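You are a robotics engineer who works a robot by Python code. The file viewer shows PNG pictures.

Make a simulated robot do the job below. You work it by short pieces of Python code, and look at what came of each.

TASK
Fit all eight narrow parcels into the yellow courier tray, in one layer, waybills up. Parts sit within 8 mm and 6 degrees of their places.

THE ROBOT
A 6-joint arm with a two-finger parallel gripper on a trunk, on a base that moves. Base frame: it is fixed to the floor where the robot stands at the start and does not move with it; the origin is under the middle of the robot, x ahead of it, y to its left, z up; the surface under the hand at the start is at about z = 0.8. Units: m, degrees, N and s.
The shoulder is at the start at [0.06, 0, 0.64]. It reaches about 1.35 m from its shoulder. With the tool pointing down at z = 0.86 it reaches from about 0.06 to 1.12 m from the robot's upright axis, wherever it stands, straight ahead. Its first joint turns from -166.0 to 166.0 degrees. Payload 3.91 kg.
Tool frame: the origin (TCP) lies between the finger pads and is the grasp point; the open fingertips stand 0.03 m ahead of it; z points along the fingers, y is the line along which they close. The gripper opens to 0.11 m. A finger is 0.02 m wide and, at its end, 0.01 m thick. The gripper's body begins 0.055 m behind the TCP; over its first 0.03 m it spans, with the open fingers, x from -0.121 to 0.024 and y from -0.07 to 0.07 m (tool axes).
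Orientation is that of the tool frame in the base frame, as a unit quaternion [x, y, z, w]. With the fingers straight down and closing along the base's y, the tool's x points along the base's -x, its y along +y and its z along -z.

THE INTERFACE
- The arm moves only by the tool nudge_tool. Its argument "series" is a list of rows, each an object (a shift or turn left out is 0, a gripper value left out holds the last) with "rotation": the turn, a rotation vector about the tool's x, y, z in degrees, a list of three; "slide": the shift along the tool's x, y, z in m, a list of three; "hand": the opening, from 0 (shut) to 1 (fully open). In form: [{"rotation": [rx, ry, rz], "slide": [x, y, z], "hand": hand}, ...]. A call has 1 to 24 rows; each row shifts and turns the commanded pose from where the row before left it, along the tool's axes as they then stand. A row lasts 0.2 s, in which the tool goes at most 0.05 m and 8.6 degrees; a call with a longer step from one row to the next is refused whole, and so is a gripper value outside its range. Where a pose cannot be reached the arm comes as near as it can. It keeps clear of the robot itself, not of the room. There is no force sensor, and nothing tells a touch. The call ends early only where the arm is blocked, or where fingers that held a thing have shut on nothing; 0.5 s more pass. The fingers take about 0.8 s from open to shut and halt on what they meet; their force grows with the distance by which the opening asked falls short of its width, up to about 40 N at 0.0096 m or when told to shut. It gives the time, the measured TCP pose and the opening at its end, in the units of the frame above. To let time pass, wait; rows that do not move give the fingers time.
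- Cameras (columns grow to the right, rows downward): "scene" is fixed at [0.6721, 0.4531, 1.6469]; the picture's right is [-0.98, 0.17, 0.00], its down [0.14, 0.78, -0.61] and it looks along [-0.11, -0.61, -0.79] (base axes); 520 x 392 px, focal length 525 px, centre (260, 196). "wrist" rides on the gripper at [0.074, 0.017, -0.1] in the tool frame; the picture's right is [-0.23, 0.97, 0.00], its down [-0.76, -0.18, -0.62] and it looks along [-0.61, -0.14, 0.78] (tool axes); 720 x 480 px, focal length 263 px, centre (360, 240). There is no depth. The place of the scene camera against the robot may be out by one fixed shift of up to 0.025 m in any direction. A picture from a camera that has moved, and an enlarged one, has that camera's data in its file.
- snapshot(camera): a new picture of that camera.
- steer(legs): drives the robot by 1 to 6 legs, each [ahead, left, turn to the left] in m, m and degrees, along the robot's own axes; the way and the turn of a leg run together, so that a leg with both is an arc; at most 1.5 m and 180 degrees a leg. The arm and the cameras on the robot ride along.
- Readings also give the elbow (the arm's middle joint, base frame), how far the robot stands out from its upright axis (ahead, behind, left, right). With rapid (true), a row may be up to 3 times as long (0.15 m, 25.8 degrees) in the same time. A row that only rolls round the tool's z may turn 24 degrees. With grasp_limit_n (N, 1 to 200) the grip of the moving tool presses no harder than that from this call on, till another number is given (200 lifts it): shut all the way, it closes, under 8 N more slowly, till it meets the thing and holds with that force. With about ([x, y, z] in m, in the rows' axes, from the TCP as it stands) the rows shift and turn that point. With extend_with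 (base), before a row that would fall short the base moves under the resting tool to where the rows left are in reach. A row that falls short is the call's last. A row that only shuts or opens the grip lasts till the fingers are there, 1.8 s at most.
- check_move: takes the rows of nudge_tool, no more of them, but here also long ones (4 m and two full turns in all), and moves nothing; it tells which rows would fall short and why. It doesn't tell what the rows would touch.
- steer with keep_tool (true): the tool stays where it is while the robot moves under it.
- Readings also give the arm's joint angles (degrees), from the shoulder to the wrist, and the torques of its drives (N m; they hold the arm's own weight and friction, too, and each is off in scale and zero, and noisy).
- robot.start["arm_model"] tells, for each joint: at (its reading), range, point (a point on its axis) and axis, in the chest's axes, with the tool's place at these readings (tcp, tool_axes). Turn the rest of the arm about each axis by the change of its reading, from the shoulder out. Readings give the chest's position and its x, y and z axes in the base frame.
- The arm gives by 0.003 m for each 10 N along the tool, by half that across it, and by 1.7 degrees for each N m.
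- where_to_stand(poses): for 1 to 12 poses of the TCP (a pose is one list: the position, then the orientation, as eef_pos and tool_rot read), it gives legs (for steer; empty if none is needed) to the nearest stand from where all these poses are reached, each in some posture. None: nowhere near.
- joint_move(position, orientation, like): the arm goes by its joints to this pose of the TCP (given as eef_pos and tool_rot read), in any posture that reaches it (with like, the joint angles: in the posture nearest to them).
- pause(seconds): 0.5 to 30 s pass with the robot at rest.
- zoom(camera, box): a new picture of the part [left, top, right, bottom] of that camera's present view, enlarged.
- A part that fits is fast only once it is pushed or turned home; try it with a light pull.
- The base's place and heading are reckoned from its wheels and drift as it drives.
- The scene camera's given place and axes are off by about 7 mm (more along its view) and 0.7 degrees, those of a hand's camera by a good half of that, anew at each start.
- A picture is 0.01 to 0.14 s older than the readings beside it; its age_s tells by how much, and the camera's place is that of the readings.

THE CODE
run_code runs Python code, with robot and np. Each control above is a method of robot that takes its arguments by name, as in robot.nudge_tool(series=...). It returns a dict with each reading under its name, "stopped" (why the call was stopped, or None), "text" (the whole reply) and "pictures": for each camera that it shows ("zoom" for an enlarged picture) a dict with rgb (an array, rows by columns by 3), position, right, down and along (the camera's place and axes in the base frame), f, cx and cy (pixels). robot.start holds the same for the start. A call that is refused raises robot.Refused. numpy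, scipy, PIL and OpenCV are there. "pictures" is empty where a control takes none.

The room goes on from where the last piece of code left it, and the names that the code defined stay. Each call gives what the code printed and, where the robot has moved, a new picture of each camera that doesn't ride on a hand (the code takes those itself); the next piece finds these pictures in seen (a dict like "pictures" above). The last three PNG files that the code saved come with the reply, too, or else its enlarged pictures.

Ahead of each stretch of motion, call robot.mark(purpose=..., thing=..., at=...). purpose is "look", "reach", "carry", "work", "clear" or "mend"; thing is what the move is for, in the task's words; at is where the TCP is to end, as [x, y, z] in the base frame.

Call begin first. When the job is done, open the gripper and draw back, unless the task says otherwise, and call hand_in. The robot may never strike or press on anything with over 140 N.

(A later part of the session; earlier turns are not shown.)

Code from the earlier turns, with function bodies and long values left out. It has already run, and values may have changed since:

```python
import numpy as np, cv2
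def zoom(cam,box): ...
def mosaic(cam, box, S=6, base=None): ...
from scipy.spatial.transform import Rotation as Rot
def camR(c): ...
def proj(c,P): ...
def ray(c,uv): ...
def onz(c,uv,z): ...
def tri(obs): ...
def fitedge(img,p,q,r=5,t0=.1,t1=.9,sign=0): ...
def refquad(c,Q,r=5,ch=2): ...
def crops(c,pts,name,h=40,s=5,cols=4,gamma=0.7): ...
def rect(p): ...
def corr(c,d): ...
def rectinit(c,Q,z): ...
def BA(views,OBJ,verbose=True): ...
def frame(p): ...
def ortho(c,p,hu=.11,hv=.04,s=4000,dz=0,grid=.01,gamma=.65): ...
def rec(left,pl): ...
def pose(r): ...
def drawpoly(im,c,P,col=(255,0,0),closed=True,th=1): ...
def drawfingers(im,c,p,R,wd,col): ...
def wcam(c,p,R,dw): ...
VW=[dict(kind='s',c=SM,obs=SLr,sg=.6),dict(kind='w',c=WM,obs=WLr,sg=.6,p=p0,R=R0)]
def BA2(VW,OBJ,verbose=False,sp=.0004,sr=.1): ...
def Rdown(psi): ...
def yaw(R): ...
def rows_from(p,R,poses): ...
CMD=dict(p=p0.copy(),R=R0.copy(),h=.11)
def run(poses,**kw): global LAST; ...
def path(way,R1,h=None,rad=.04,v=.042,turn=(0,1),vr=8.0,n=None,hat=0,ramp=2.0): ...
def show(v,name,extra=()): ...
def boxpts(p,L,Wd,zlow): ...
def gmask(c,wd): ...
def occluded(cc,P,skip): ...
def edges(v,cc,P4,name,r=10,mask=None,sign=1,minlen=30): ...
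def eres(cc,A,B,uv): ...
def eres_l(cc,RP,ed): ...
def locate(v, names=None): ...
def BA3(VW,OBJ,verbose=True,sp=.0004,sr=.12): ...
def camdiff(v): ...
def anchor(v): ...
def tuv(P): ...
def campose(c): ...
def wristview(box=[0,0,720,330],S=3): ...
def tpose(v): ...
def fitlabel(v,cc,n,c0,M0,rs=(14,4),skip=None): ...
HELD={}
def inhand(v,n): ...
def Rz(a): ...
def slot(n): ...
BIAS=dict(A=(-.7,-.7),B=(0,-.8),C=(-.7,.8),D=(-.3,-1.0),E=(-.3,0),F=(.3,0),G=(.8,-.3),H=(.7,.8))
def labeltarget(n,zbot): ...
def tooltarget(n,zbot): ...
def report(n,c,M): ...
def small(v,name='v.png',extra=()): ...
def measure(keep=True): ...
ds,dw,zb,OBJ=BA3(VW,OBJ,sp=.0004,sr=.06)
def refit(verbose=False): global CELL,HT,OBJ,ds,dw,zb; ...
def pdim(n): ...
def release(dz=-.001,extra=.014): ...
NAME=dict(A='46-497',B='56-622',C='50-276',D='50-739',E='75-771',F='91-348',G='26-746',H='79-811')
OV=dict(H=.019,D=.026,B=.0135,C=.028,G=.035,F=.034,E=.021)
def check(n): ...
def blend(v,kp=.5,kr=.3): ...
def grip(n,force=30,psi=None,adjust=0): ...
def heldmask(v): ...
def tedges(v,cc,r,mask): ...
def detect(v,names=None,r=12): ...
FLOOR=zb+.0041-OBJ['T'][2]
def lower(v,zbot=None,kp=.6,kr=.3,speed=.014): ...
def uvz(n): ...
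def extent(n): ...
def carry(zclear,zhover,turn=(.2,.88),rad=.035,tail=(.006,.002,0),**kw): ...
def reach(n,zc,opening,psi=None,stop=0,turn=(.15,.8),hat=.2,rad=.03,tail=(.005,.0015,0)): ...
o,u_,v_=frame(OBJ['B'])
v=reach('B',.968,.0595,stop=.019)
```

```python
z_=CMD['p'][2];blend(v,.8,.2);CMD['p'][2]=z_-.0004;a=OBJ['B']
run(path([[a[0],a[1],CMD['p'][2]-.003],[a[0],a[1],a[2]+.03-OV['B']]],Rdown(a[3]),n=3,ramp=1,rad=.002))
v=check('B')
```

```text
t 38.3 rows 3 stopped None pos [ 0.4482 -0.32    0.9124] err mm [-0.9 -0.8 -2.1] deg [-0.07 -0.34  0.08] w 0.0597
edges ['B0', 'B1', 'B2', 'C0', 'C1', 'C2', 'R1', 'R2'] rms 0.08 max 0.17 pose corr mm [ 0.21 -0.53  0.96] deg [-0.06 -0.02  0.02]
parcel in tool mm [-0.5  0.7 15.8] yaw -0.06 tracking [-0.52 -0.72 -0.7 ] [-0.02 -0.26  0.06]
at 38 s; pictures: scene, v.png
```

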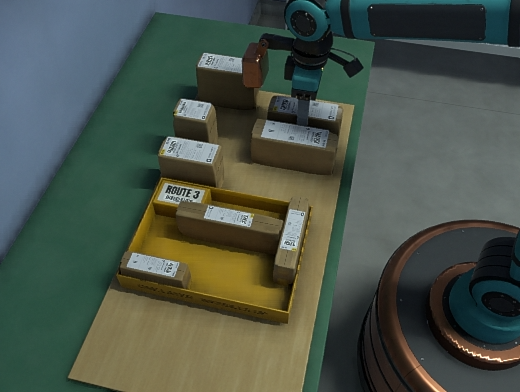

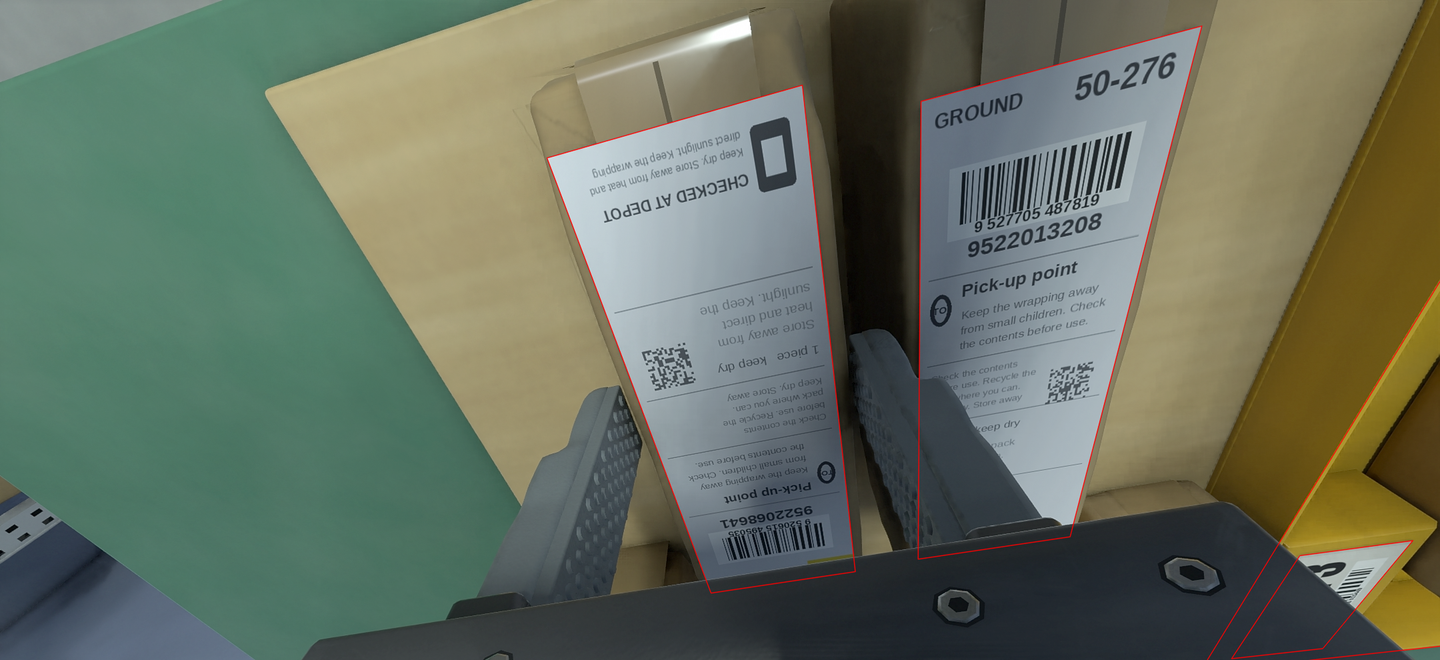

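```python
v=grip('B',force=36)
def sceneview(box=[110,140,320,330]):
    return dict(kind='s',c=mosaic('scene',box),obs={},sg=.5)
sv=sceneview();print(detect(sv,['A2','H2','D2','R','T'],5));VW.append(sv)
refit(True)
for n in ('A2','H2','D2'): print(*extent(n))
show(sv,'s.png')
```

```text
t 38.9 rows 1 stopped None pos [ 0.4482 -0.3205  0.9124] err mm [-0.9 -1.3 -2.1] deg [-0.07 -0.34  0.08] w 0.0543
edges ['C0', 'C1', 'C2', 'R1', 'R2'] rms 0.10 max 0.19 pose corr mm [ 0.25 -0.45  0.84] deg [-0.04 -0.02  0.01]
label B edges [0, 1, 2] max 0.03
in hand mm [-0.5 -0.1 15.7] world [ 0.4488 -0.3203  0.898 ] yaw,pitch,roll [-23.38   0.01   0.47]
was [  0.4491  -0.3192   0.898  -23.3958] tracking [-0.37 -1.11 -0.82] [-0.01 -0.23  0.08]
['A20', 'A21', 'A22', 'A23', 'D20', 'D21', 'D22', 'D23', 'H20', 'H21', 'H22', 'H23', 'R0', 'R1', 'R2', 'R3', 'T0', 'T3']
0 s 84 rms 0.29 max 1.17 
1 w 60 rms 0.34 max 1.72 [-0.32 -0.48  0.65 -0.03 -0.03 -0.02]
2 w 26 rms 0.13 max 0.34 [ 0.24  0.73 -0.21  0.01  0.05  0.01]
3 w 16 rms 0.05 max 0.12 [-0.02 -0.2  -0.11  0.01  0.    0.  ]
4 w 8 rms 0.06 max 0.15 [-0.06 -0.25 -0.15 -0.    0.   -0.  ]
5 w 14 rms 0.14 max 0.32 [-0.16 -0.13 -0.65  0.01  0.01  0.01]
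6 w 8 rms 0.11 max 0.21 [ 0.11  0.17 -0.05  0.02 -0.02 -0.02]
7 w 16 rms 0.14 max 0.32 [ 0.1   0.59 -0.2   0.01 -0.    0.11]
8 w 8 rms 0.08 max 0.15 [-0.34  0.11 -0.11 -0.    0.   -0.01]
9 w 20 rms 0.14 max 0.49 [-0.57 -0.23 -0.28  0.03  0.02 -0.04]
10 w 14 rms 0.10 max 0.19 [ 0.32 -0.19  0.26 -0.02 -0.03 -0.  ]
11 w 22 rms 0.11 max 0.22 [ 0.39 -0.21  0.28 -0.01 -0.03 -0.01]
12 w 30 rms 0.14 max 0.39 [ 0.    0.16  1.03 -0.02  0.04 -0.01]
13 w 22 rms 0.14 max 0.38 [-0.02  0.14 -0.13  0.09  0.01  0.09]
14 w 4 rms 0.22 max 0.33 [-0.21 -0.66  0.01 -0.02  0.02 -0.03]
15 w 12 rms 0.09 max 0.25 [ 0.08  0.87 -0.31  0.01 -0.03 -0.01]
16 w 18 rms 0.09 max 0.18 [ 0.18  0.69 -0.05 -0.01 -0.01 -0.02]
17 w 16 rms 0.12 max 0.21 [ 0.15 -0.58  0.85 -0.01 -0.    0.01]
18 s 36 rms 0.09 max 0.35 
T [  0.661   -0.0682   0.8516 -23.7119   0.2944   0.2187] cell 0.018944625810876106 zb 0.8103620332518678
A2 u -142.3 -106.5 v -105.1 44.2 z 28.8 yaw 90.09
H2 u 30.6 142.0 v 69.5 105.2 z 22.8 yaw 0.04
D2 u -105.3 81.9 v -46.4 -10.4 z 34.7 yaw 0.1
at 39 s; pictures: scene, v.png, s.png
```

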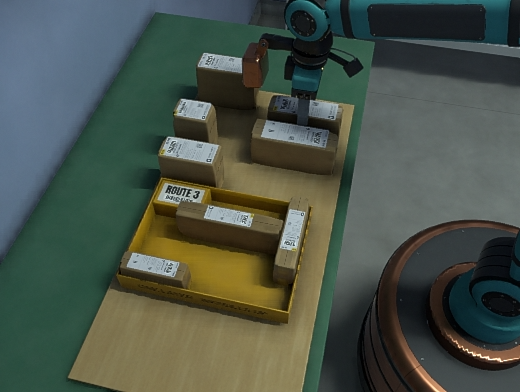

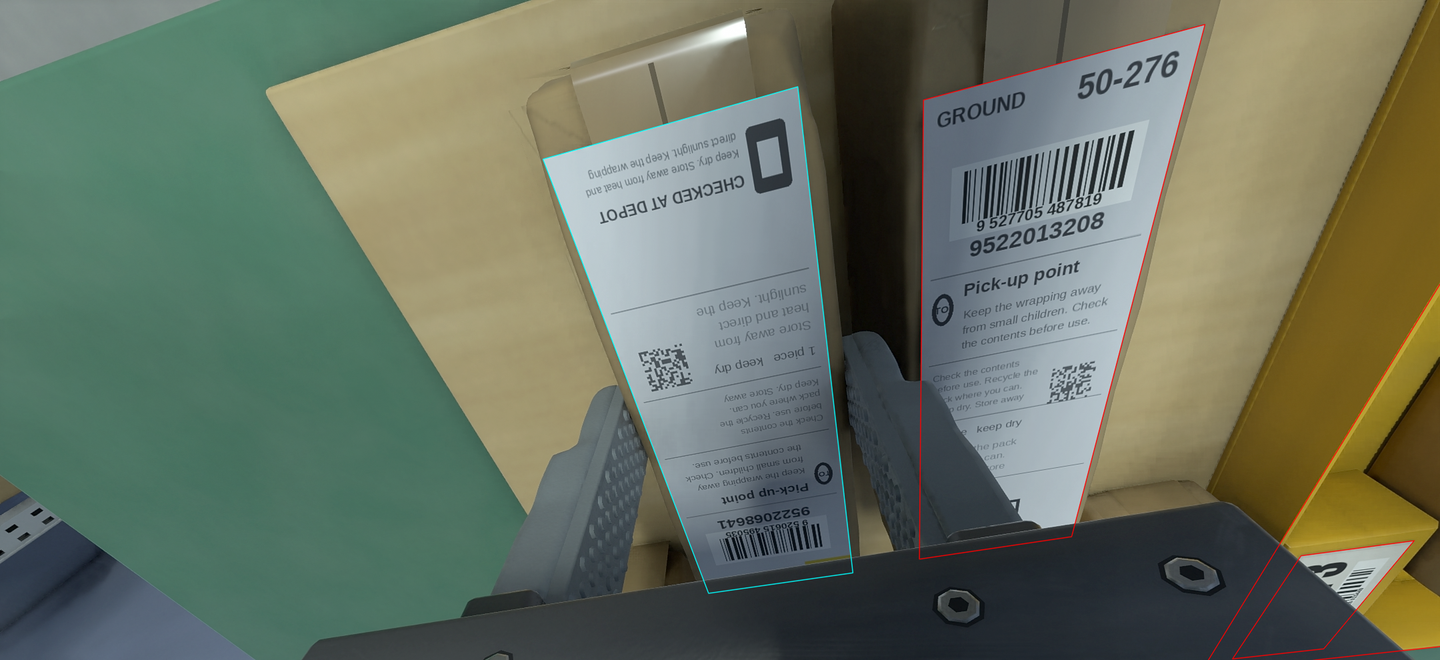

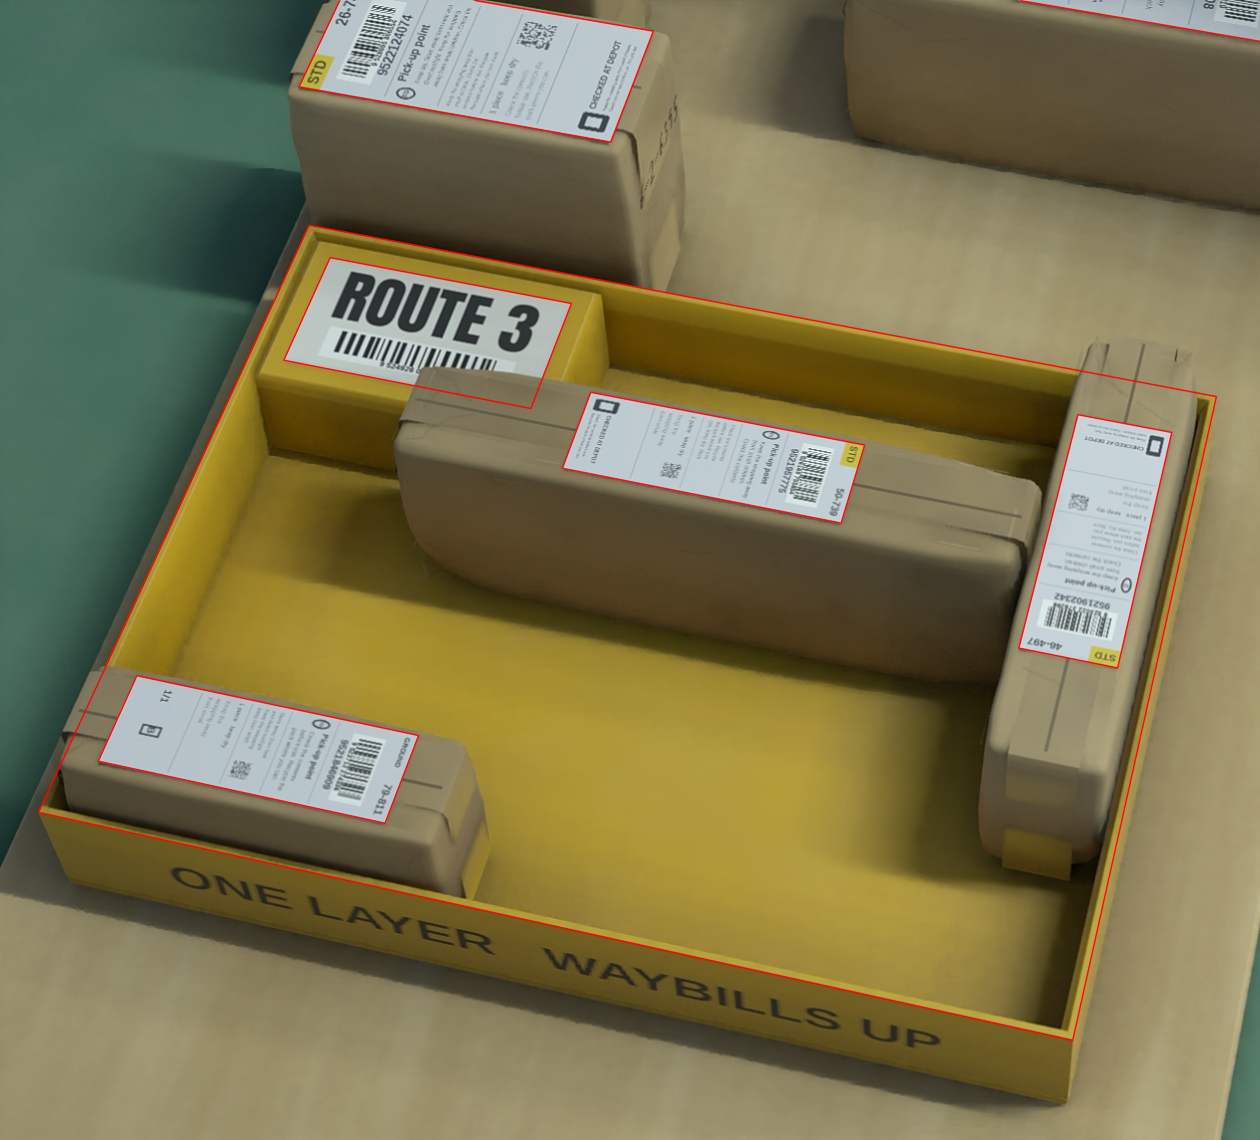

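```python
BIAS['B']=(-.1,-.4);FLOOR=zb+.0041-OBJ['T'][2]
blend(v,.2,.15)
HELD['M']=Rot.from_rotvec([np.radians(.25),0,0]).as_matrix()@HELD['M']
print(Rot.from_matrix(Rdown(0)@HELD['M']).as_euler('ZYX',degrees=True))
v=carry(.927,.891,rad=.028)
```

```text
[-0.0589  0.2465  0.2317]
t 41.9 rows 13 stopped None pos [ 0.6032 -0.1252  0.9935] err mm [-0.6  0.9 -0.9] deg [ 0.26 -0.09  0.34] w 0.0543
edges ['C0', 'C1', 'C2', 'C3', 'D21', 'D22', 'E0', 'E1', 'E2', 'H20', 'H21', 'H22', 'T2'] rms 0.08 max 0.18 pose corr mm [ 0.43 -0.66  0.14] deg [0.01 0.01 0.15]
label B edges [0, 1, 2] max 0.02
in hand mm [-0.5 -0.1 15.6] world [ 0.6043 -0.1258  0.9789] yaw,pitch,roll [-23.41   0.06   0.53]
top off (u,v,z) mm [-0.24  0.6  76.71] bottom off [-0.34  1.42 76.71] rot [0.53 0.06 0.3 ]
tracking (u,v,z) mm [-0.25  0.51  0.05] [0.19 0.07 0.31] torques [-0.93, -34.64, 0.68, -27.5, 0.03, -0.56, 0.12] joints [13.0, -3.9, 0.0, 102.2, 0.0, 81.3, 10.2]
at 42 s; pictures: scene, v.png
```

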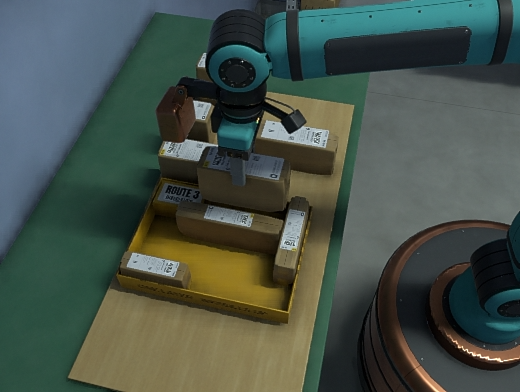

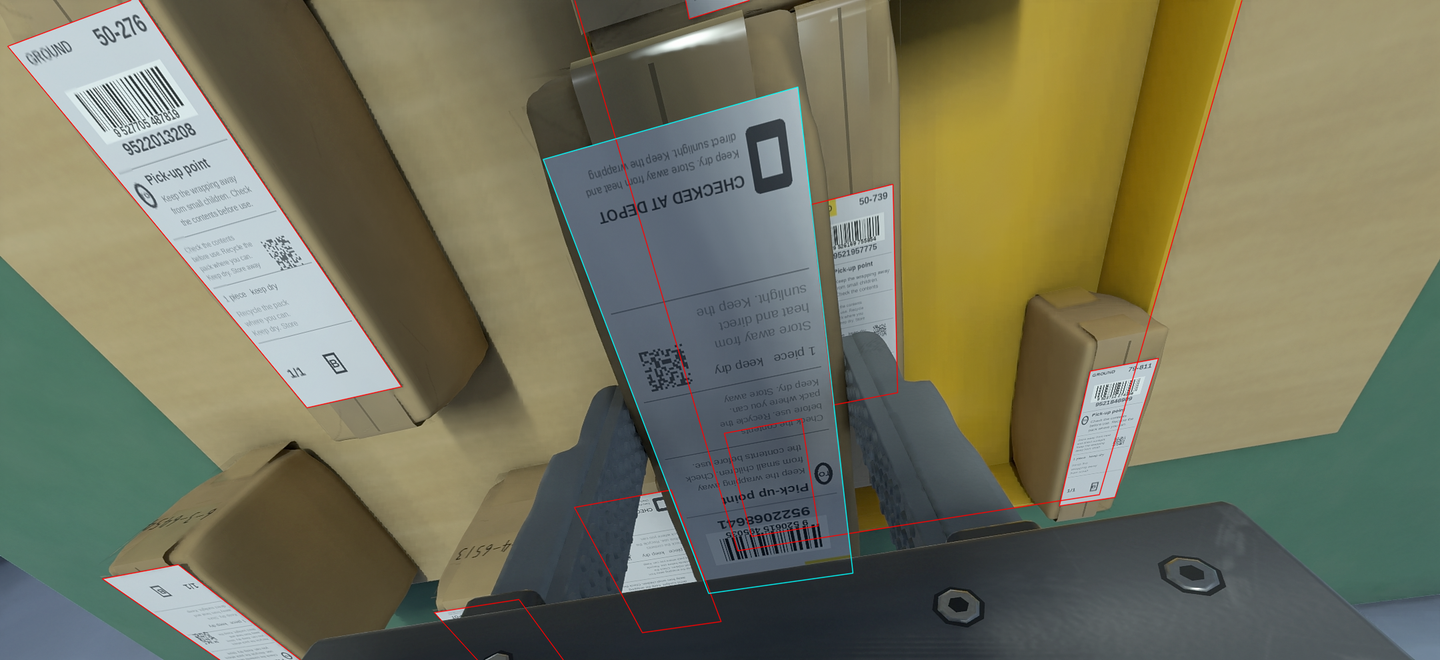

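```python
def enter(v,depth=.011,kp=.5,kr=.4):
    blend(v,kp,kr);pt,Rt=tooltarget(HELD['n'],0);z=CMD['p'][2]
    run([(np.r_[pt[:2],z-d],Rt,None) for d in (.002,.002+(depth-.002)*.45,depth)])
    return measure()
v=enter(v)
```

```text
t 42.9 rows 3 stopped None pos [ 0.6027 -0.1272  0.9816] err mm [-1.1 -1.1 -1.8] deg [ 0.01 -0.13 -0.12] w 0.0543
edges ['C0', 'C1', 'C2', 'C3', 'D21', 'D22', 'E0', 'E1', 'E2', 'H20', 'H21', 'H22', 'T2'] rms 0.08 max 0.17 pose corr mm [-0.09 -0.14  1.39] deg [-0.07  0.01 -0.03]
label B edges [0, 1, 2] max 0.01
in hand mm [-0.5 -0.1 15.5] world [ 0.6031 -0.127   0.9677] yaw,pitch,roll [-23.91   0.01   0.2 ]
top off (u,v,z) mm [-0.81 -0.92 65.52] bottom off [-0.82 -0.61 65.52] rot [ 0.2   0.01 -0.2 ]
tracking (u,v,z) mm [-0.8  -0.92 -0.21] [ 0.04  0.01 -0.2 ] torques [0.04, -33.33, 0.74, -27.29, 0.05, -0.51, 0.05] joints [13.0, -3.9, 0.0, 103.4, -0.5, 80.2, 10.8]
at 43 s; pictures: scene, v.png
```

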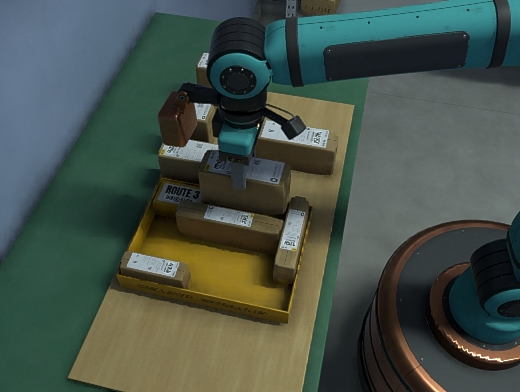

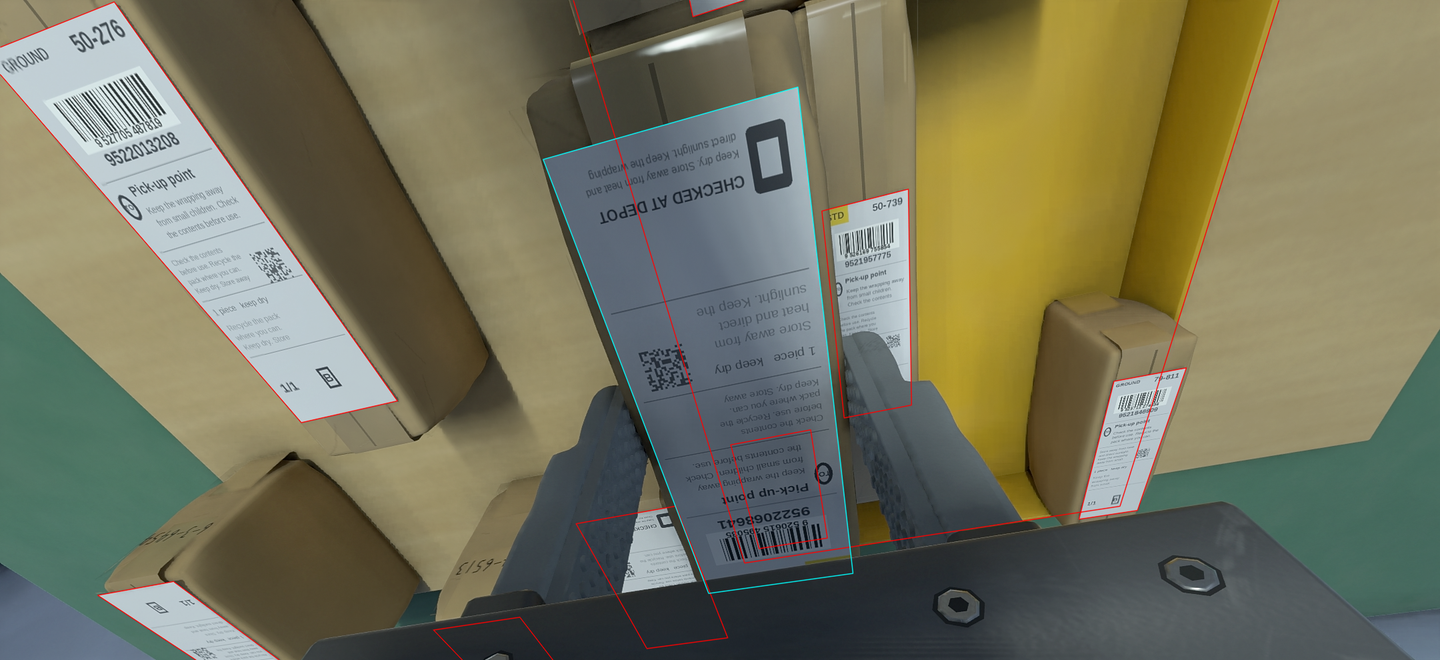

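```python
v=lower(v,zbot=zb+.0041,kp=.4,kr=.2,speed=.017)
```

```text
t 44.5 rows 6 stopped None pos [ 0.6028 -0.1268  0.9172] err mm [-1.  -0.8 -0.5] deg [ 0.27 -0.22 -0.11] w 0.0543
edges ['C0', 'C2', 'C3', 'D21', 'D22', 'H21', 'H22', 'T2'] rms 0.07 max 0.16 pose corr mm [0.23 0.12 0.14] deg [ 0.05 -0.02  0.02]
label B edges [0, 1, 2] max 0.00
in hand mm [-0.5 -0.1 15.5] world [ 0.6036 -0.1265  0.9025] yaw,pitch,roll [-23.91  -0.01   0.21]
top off (u,v,z) mm [-0.55 -0.25  0.38] bottom off [-0.53  0.06  0.38] rot [ 0.21 -0.02 -0.2 ]
tracking (u,v,z) mm [-0.56 -0.3   0.38] [ 0.2  -0.02 -0.2 ] torques [0.16, -34.25, 0.73, -26.59, 0.19, -0.46, 0.11] joints [12.9, -2.9, 0.0, 109.3, -0.5, 73.3, 10.9]
at 44 s; pictures: scene, v.png
```

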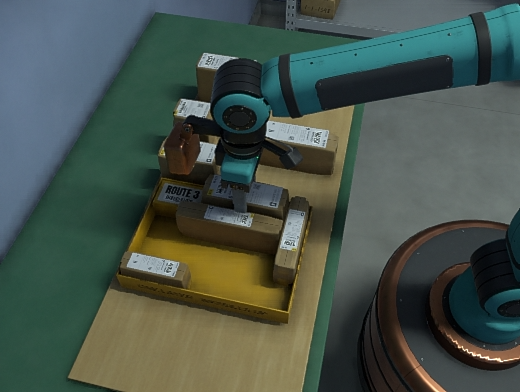

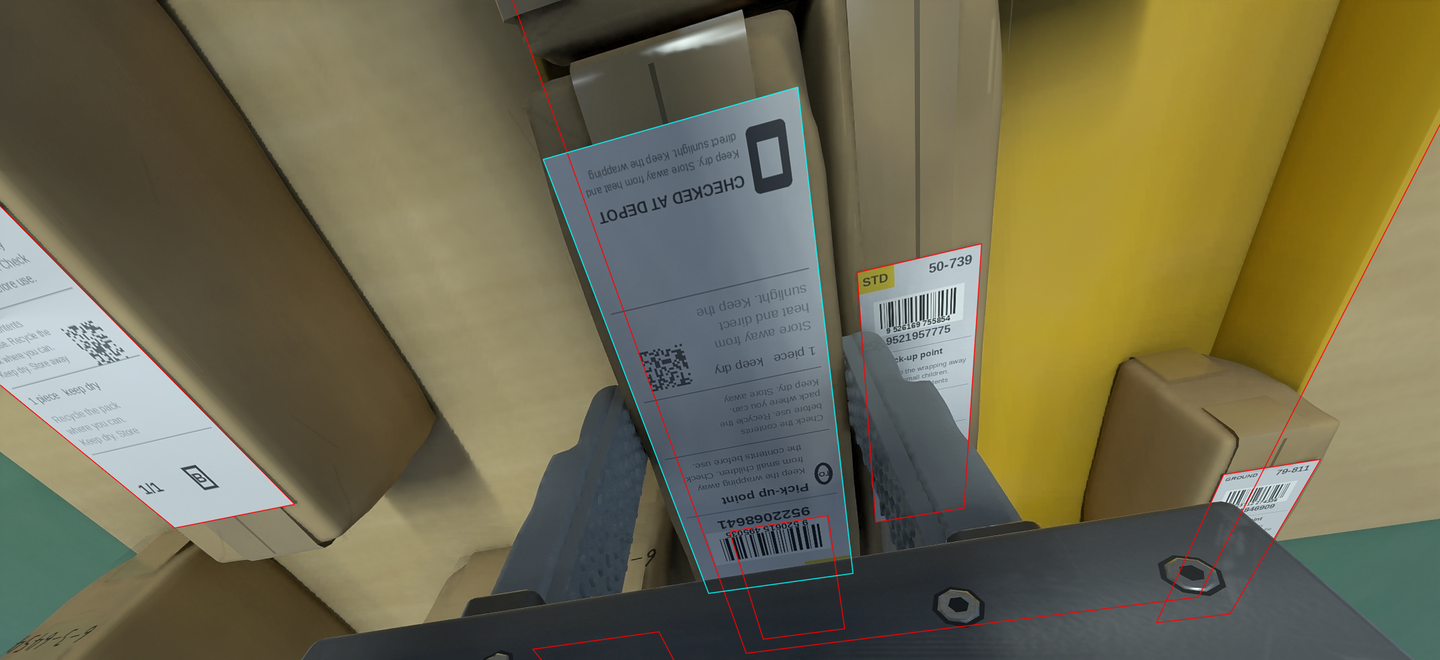

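```python
v=release(dz=0,extra=.022)
blend(v,.3,.2)
v=reach('C',.968,None,tail=(0,))
```

```text
t 45.0 rows 1 stopped None pos [ 0.6028 -0.1267  0.9171] err mm [-1.  -0.7 -0.6] deg [-0.18 -0.12 -0.  ] w 0.0766
edges ['C0', 'C2', 'C3', 'D20', 'D21', 'D22', 'D23', 'H21', 'H22', 'T2'] rms 0.08 max 0.17 pose corr mm [0.3  0.45 0.59] deg [0.02 0.06 0.09]
label B edges [0, 1, 2] max 0.03
in hand mm [-0.5 -0.4 15.6] world [ 0.6035 -0.1269  0.9023] yaw,pitch,roll [-23.93  -0.02   0.27]
top off (u,v,z) mm [-0.53 -0.65  0.18] bottom off [-0.51 -0.23  0.18] rot [ 0.27 -0.02 -0.21]
t 47.4 rows 9 stopped None pos [ 0.482  -0.2578  0.8923] err mm [-1.6  1.3  0.2] deg [ 0.18 -0.27 -0.19] w 0.0766
edges ['B20', 'C0', 'C2'] rms 0.03 max 0.07 pose corr mm [ 0.07  0.16 -0.37] deg [0.01 0.03 0.  ]
parcel in tool mm [-2.1 -0.3  1.9] yaw 0.24 tracking [-2.09  0.33 -0.12] [ 0.08 -0.03 -0.24]
at 47 s; pictures: scene, v.png
```

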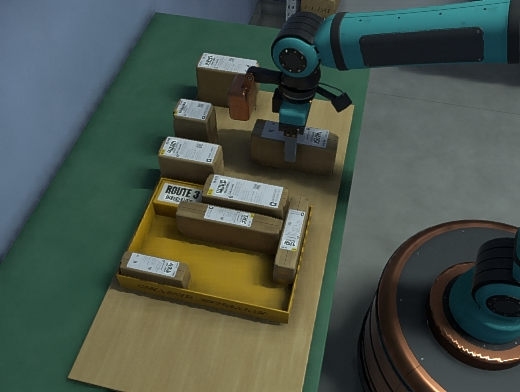

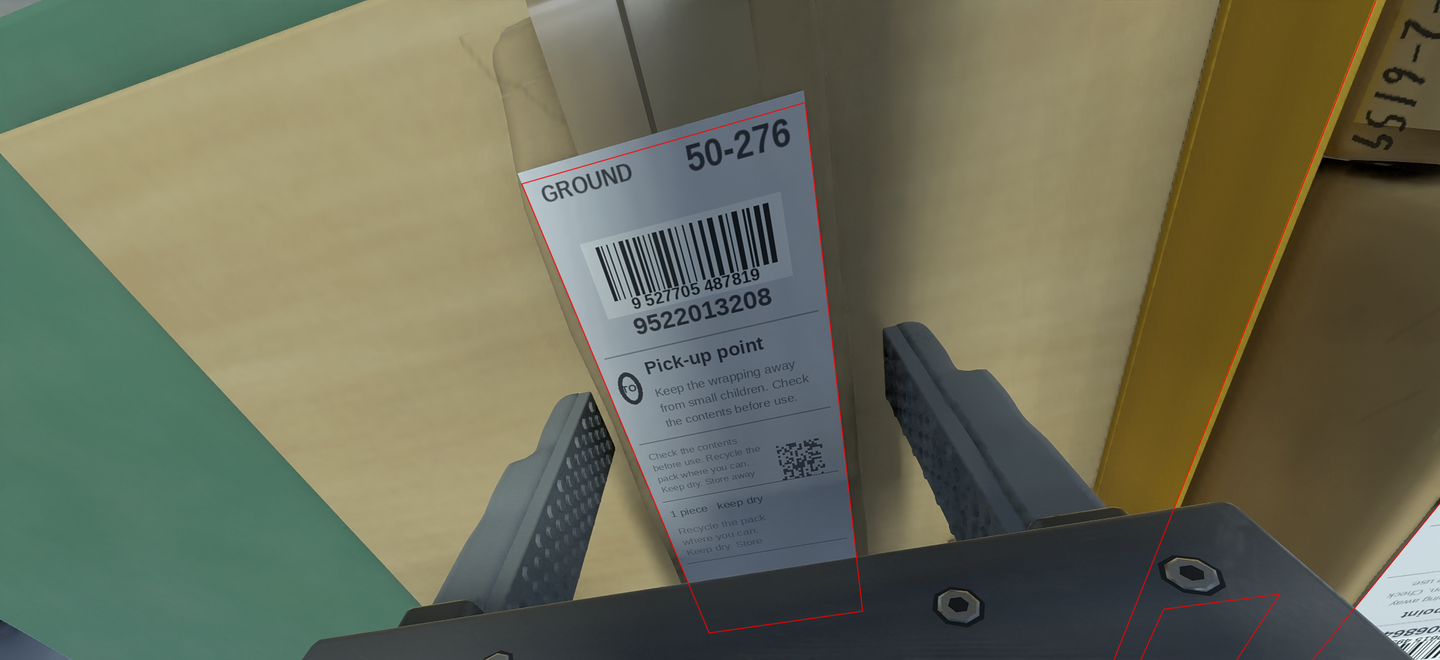

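```python
VW.pop()
fitlabel.__defaults__=((24,4),None)
v=grip('C',force=34)
```

```text
t 48.4 rows 1 stopped None pos [ 0.482  -0.2579  0.8923] err mm [-1.6  1.2  0.2] deg [ 0.2  -0.16 -0.19] w 0.0548
edges ['B20'] rms 0.02 max 0.02 pose corr mm [-0.03 -0.07 -0.12] deg [-0.01  0.03 -0.01]
label C edges [0, 1, 2] max 0.01
in hand mm [-0.4 -0.1  1.8] world [ 0.4821 -0.2586  0.8903] yaw,pitch,roll [-23.6   -0.04   0.1 ]
was [  0.4836  -0.2591   0.8901 -23.5803] tracking [-2.05 -0.02  0.07] [ 0.08  0.05 -0.24]
at 48 s; pictures: scene, v.png
```

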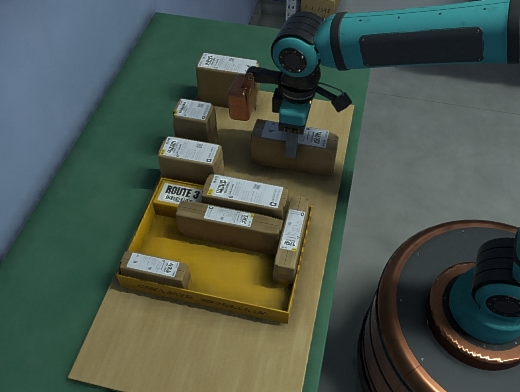

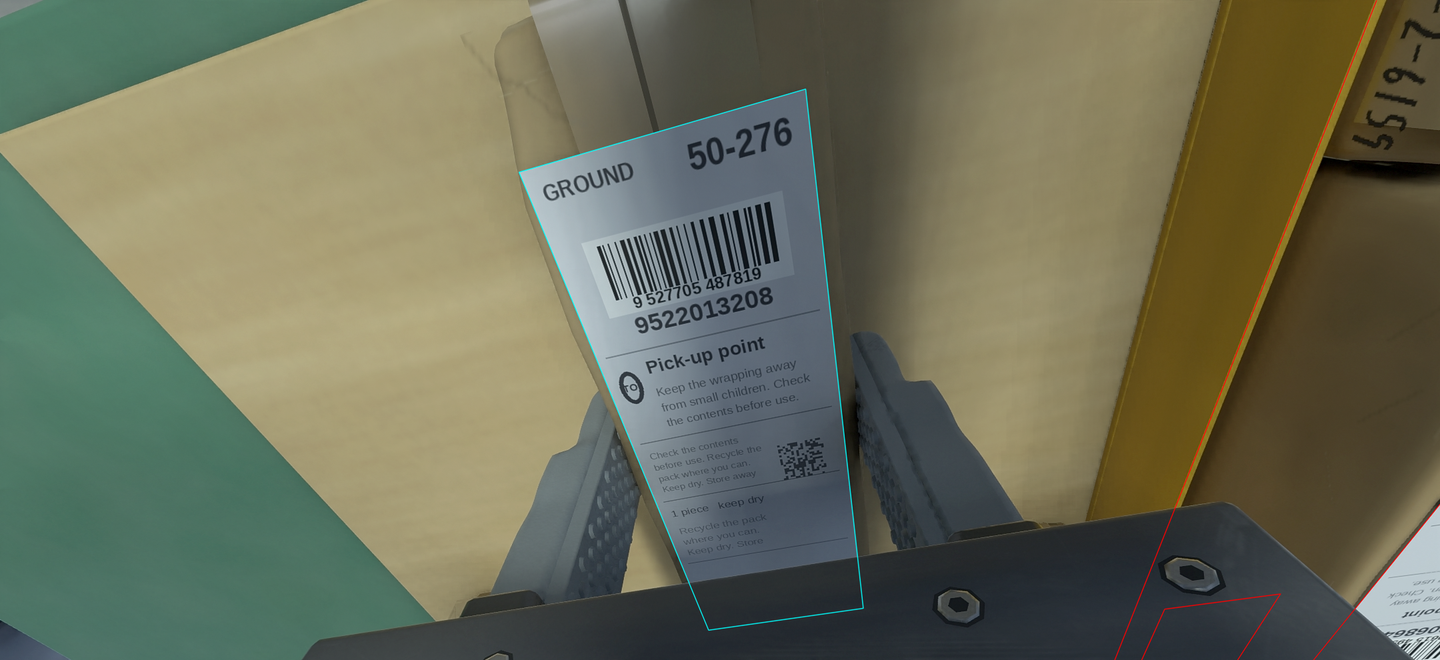

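```python
BIAS['C']=(.3,1.2)
blend(v,.1,.2)
v=carry(.922,.885,rad=.028)
```

```text
t 52.0 rows 15 stopped None pos [0.6399 0.0247 0.9649] err mm [ 0.1 -0.5 -1.6] deg [ 0.1  -0.11  0.17] w 0.0548
edges ['A20', 'A21', 'A22', 'A23', 'B20', 'B21', 'B22', 'D20', 'D21', 'D22', 'T1'] rms 0.26 max 0.75 pose corr mm [0.57 0.58 0.58] deg [-0.1  -0.07 -0.  ]
label C edges [0, 1, 2] max 0.00
in hand mm [-0.5 -0.1  1.8] world [0.6402 0.0248 0.9643] yaw,pitch,roll [-23.56  -0.09   0.08]
top off (u,v,z) mm [ 0.1  -0.22 70.1 ] bottom off [ 0.22 -0.1  70.1 ] rot [ 0.08 -0.09  0.15]
tracking (u,v,z) mm [ 0.05 -0.22 -0.47] [-0.01 -0.07  0.15] torques [-0.98, -37.69, 0.86, -28.16, 0.04, -0.38, 0.1] joints [-2.4, -1.5, 0.0, 102.6, 0.2, 78.7, 26.1]
at 52 s; pictures: scene, v.png
```

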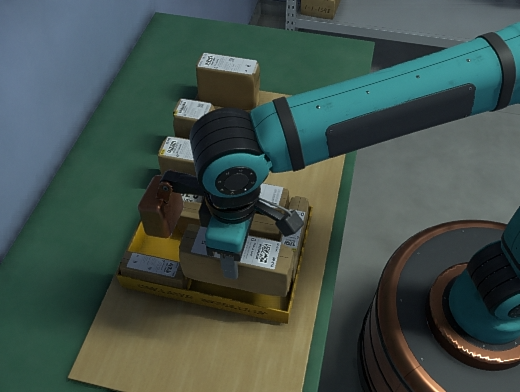

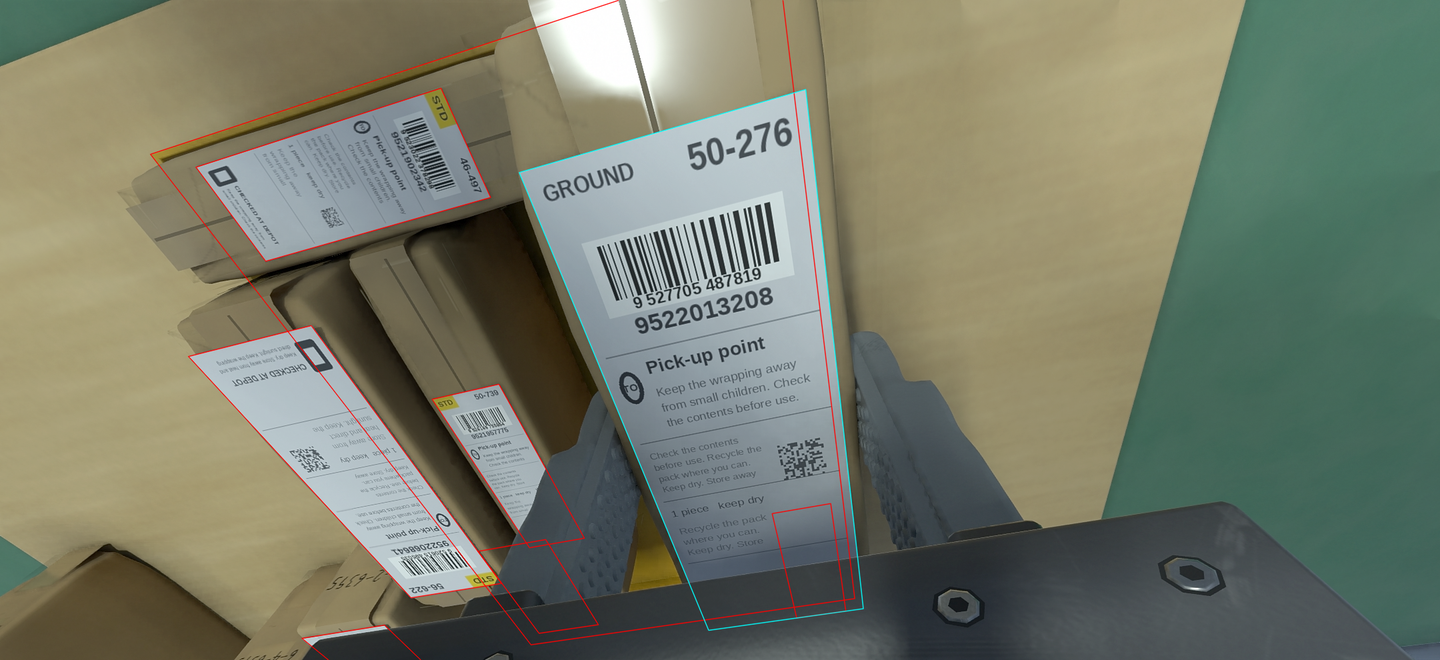

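```python
v=lower(v,zbot=zb+.0039,kp=.3,kr=.1,speed=.016)
```

```text
t 53.7 rows 7 stopped None pos [0.6411 0.0259 0.8971] err mm [1.3 0.6 1.4] deg [ 0.15 -0.28  0.17] w 0.0548
edges ['A20', 'A21', 'A22', 'A23', 'B20', 'B21', 'B22', 'D20', 'D21'] rms 0.22 max 0.50 pose corr mm [-0.43 -0.8  -0.75] deg [-0.    0.07  0.05]
label C edges [0, 1, 2] max 0.00
in hand mm [-0.5 -0.1  1.8] world [0.6412 0.025  0.8943] yaw,pitch,roll [-23.6   -0.02   0.14]
top off (u,v,z) mm [0.96 0.38 0.11] bottom off [0.99 0.58 0.11] rot [ 0.14 -0.02  0.11]
tracking (u,v,z) mm [0.96 0.38 0.32] [0.13 0.   0.12] torques [-0.25, -37.08, 0.88, -27.07, 0.28, -0.11, 0.0] joints [-2.5, -0.2, 0.0, 108.7, 0.1, 71.3, 26.1]
at 54 s; pictures: scene, v.png
```

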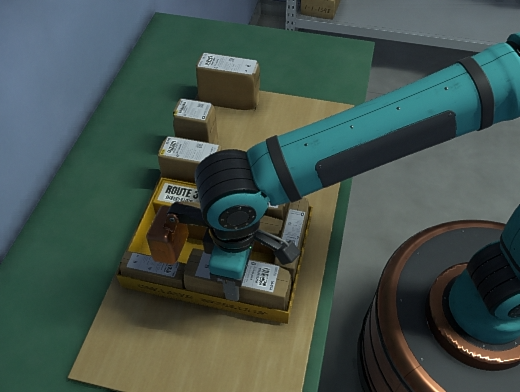

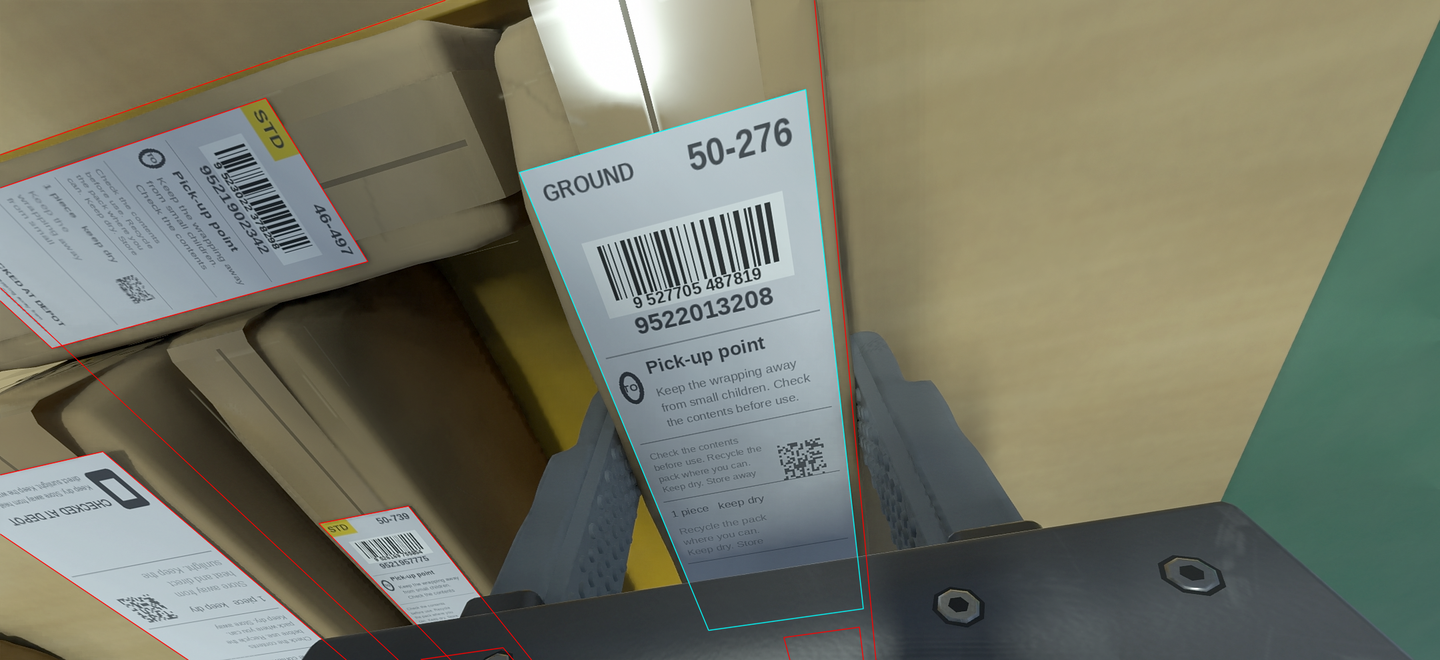

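```python
v=release(dz=0,extra=.019)
blend(v,.3,.2);refit()
for n in ('A2','H2','D2','B2','C2'): print(*extent(n))
OV['G']=.026
v=reach('G',.985,None,tail=(0,),rad=.035)
```

```text
t 54.3 rows 1 stopped None pos [0.6401 0.0253 0.8939] err mm [ 0.3  0.  -1.8] deg [ 0.18 -0.17  0.28] w 0.0736
edges ['A20', 'A21', 'A22', 'A23', 'B20', 'B21', 'B22', 'D20', 'D21'] rms 0.21 max 0.49 pose corr mm [0.24 0.11 0.33] deg [0.03 0.07 0.01]
label C edges [0, 1, 2] max 0.01
in hand mm [-0.7 -0.2  0.7] world [0.6411 0.0251 0.8942] yaw,pitch,roll [-23.6   -0.04   0.07]
top off (u,v,z) mm [ 0.77  0.44 -0.01] bottom off [ 0.83  0.54 -0.01] rot [ 0.07 -0.04  0.11]
T [  0.6609  -0.0681   0.8515 -23.7029   0.2944   0.2186] cell 0.01894327131143706 zb 0.8103260851435959
A2 u -142.2 -106.4 v -105.1 44.2 z 28.7 yaw 90.1
H2 u 30.6 142.0 v 69.5 105.1 z 22.8 yaw 0.03
D2 u -105.3 81.9 v -46.3 -10.4 z 34.7 yaw 0.09
B2 u -103.8 45.7 v -104.3 -49.2 z 50.7 yaw -0.24
C2 u -139.9 28.4 v 49.9 104.8 z 42.5 yaw 0.11
t 57.3 rows 12 stopped None pos [ 0.6894 -0.2381  0.9112] err mm [-1.4  0.2  0.9] deg [-0.14 -0.09  0.14] w 0.0736
edges ['B23', 'F0', 'F1', 'G0', 'G1', 'G2', 'R0', 'R2', 'T3'] rms 0.52 max 1.56 pose corr mm [ 0.53 -0.22 -0.04] deg [-0.16  0.07 -0.1 ]
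parcel in tool mm [-0.9 -0.4  4.6] yaw 0.12 tracking [-0.86  0.41  0.56] [-0.19 -0.09 -0.12]
at 57 s; pictures: scene, v.png
```

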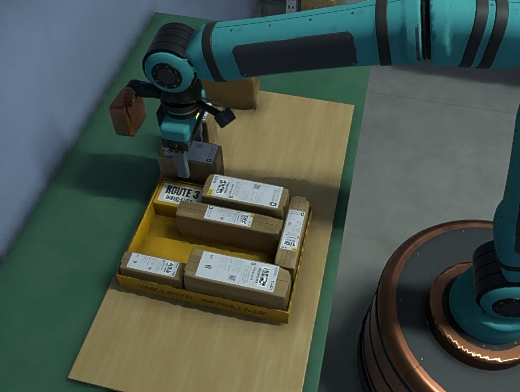

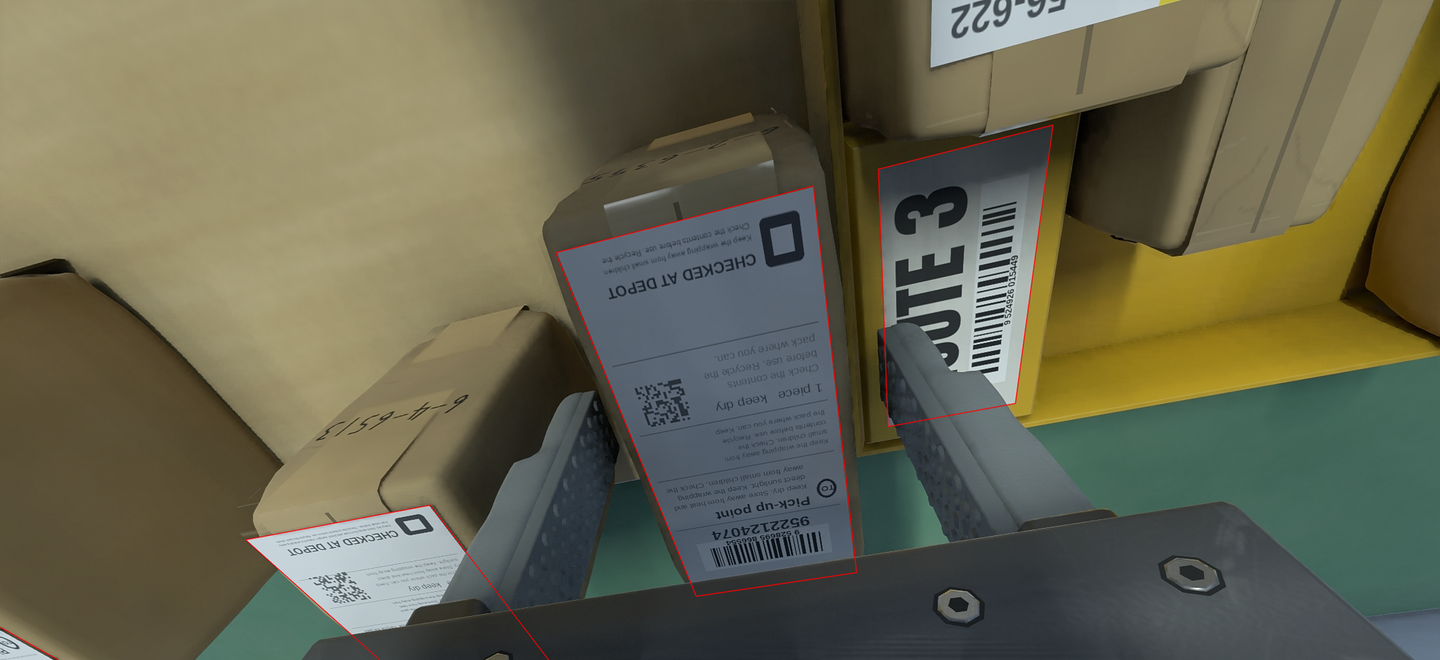

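```python
refit();print(OBJ['G'],OBJ['F'])
v=grip('G',force=34)
assert .052<LAST['width']<.057
BIAS['G']=(1.2,.6);FLOOR=zb+.0041-OBJ['T'][2]
blend(v,.3,.2)
v=carry(.928,.891,rad=.028,turn=(.3,.93))
```

```text
T [  0.6609  -0.0681   0.8515 -23.7022   0.2944   0.2186] cell 0.018942867133165734 zb 0.8102850903212709
[  0.6908  -0.2385   0.9062 -23.3984   0.1      0.0471] [  0.6734  -0.3288   0.9222 -23.4396   0.0621   0.0474]
t 58.3 rows 1 stopped None pos [ 0.6896 -0.2377  0.9116] err mm [-1.2  0.6  1.3] deg [-0.    0.    0.14] w 0.0548
edges ['B23', 'F0', 'F1', 'R0', 'R2', 'T3'] rms 0.07 max 0.13 pose corr mm [ 0.31  0.73 -0.32] deg [-0.02  0.05 -0.05]
label G edges [0, 1, 2] max 0.00
in hand mm [-1.   0.1  5. ] world [ 0.6912 -0.2374  0.9063] yaw,pitch,roll [-23.39   0.01  -0.18]
was [  0.6908  -0.2385   0.9062 -23.3984] tracking [-0.91  0.82  0.97] [ 0.01  0.02 -0.03]
t 62.2 rows 18 stopped None pos [ 0.7688 -0.1061  0.9918] err mm [-1.1 -0.1 -0.1] deg [-0.23 -0.15 -0.15] w 0.0548
edges ['A20', 'A23', 'C20', 'C21', 'C22', 'C23', 'D20', 'D21', 'D22', 'D23', 'R1', 'R2', 'R3', 'T3'] rms 0.21 max 0.57 pose corr mm [ 0.48  0.34 -0.19] deg [-0.13 -0.02  0.1 ]
label G edges [0, 1, 2] max 0.00
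in hand mm [-1.   0.1  5. ] world [ 0.7696 -0.1057  0.9874] yaw,pitch,roll [66.03  0.36 -0.28]
top off (u,v,z) mm [-0.22 -0.73 77.16] bottom off [ 0.25 -1.34 77.16] rot [-0.36 -0.28 -0.27]
tracking (u,v,z) mm [-0.23 -0.69  0.57] [-0.35 -0.25 -0.26] torques [-0.41, -57.27, 0.74, -26.72, 0.23, -0.41, 0.14] joints [8.4, 11.5, 0.0, 84.5, -0.2, 83.9, -74.6]
at 62 s; pictures: scene, v.png
```

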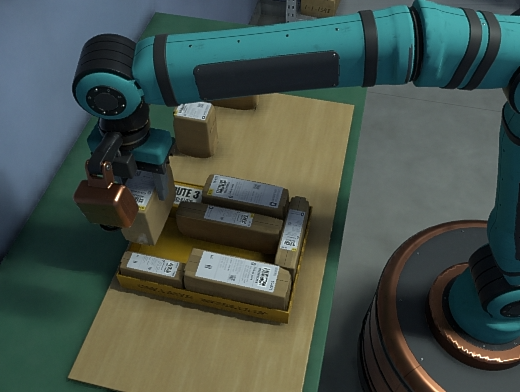

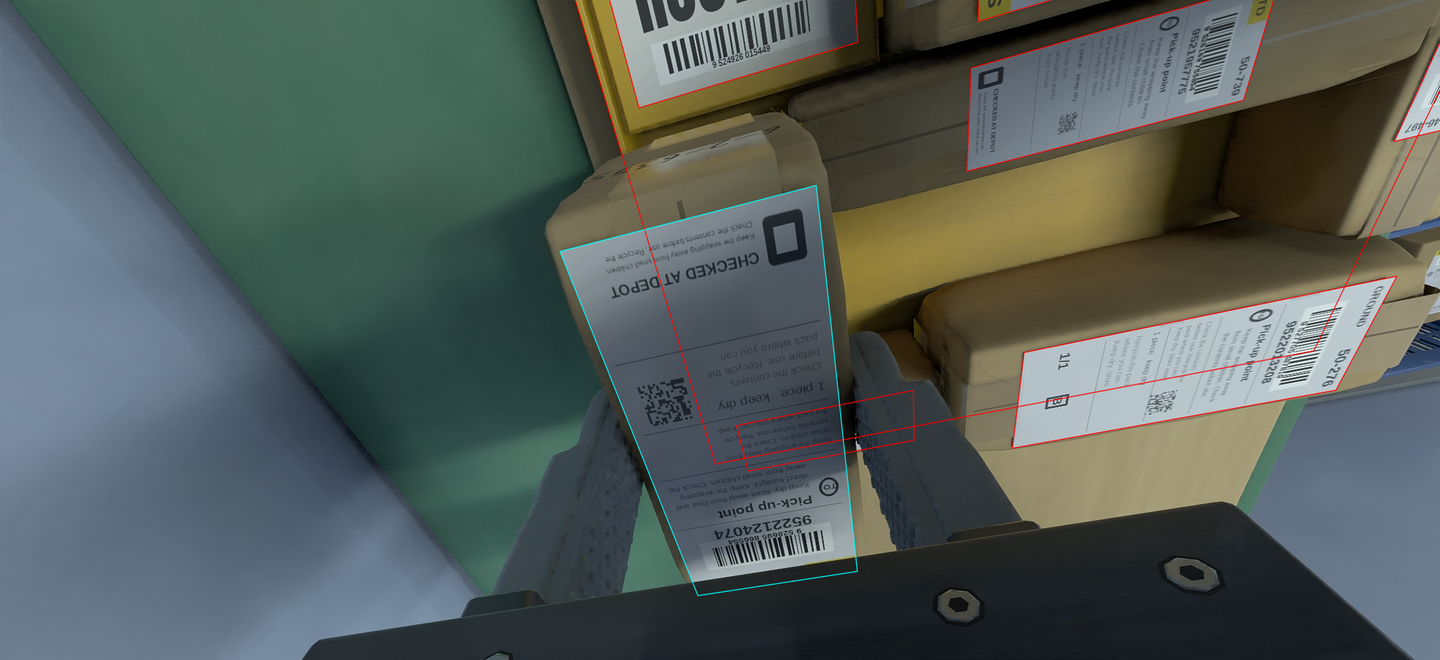

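```python
BIAS['G']=(.9,.6)
v=lower(v,zbot=zb+.0039,kp=.4,kr=.3,speed=.015)
```

```text
t 64.3 rows 8 stopped None pos [ 0.7686 -0.1056  0.9139] err mm [-1.   0.3 -1.2] deg [ 0.11 -0.08  0.16] w 0.0548
edges ['C20', 'C22', 'D20', 'D22', 'D23', 'R2', 'R3', 'T3'] rms 0.22 max 0.64 pose corr mm [ 0.72 -0.15  0.29] deg [ 0.01 -0.12  0.04]
label G edges [0, 1, 2] max 0.00
in hand mm [-1.   0.2  5. ] world [ 0.7699 -0.1054  0.9101] yaw,pitch,roll [66.39 -0.12 -0.12]
top off (u,v,z) mm [ 0.25 -0.38 -0.13] bottom off [ 0.45 -0.19 -0.13] rot [ 0.12 -0.12  0.1 ]
tracking (u,v,z) mm [ 0.24 -0.39  0.06] [ 0.11 -0.15  0.09] torques [0.14, -57.79, 0.89, -25.95, 0.15, -0.42, 0.06] joints [8.5, 12.3, 0.0, 91.6, 0.2, 76.1, -75.1]
at 64 s; pictures: scene, v.png
```

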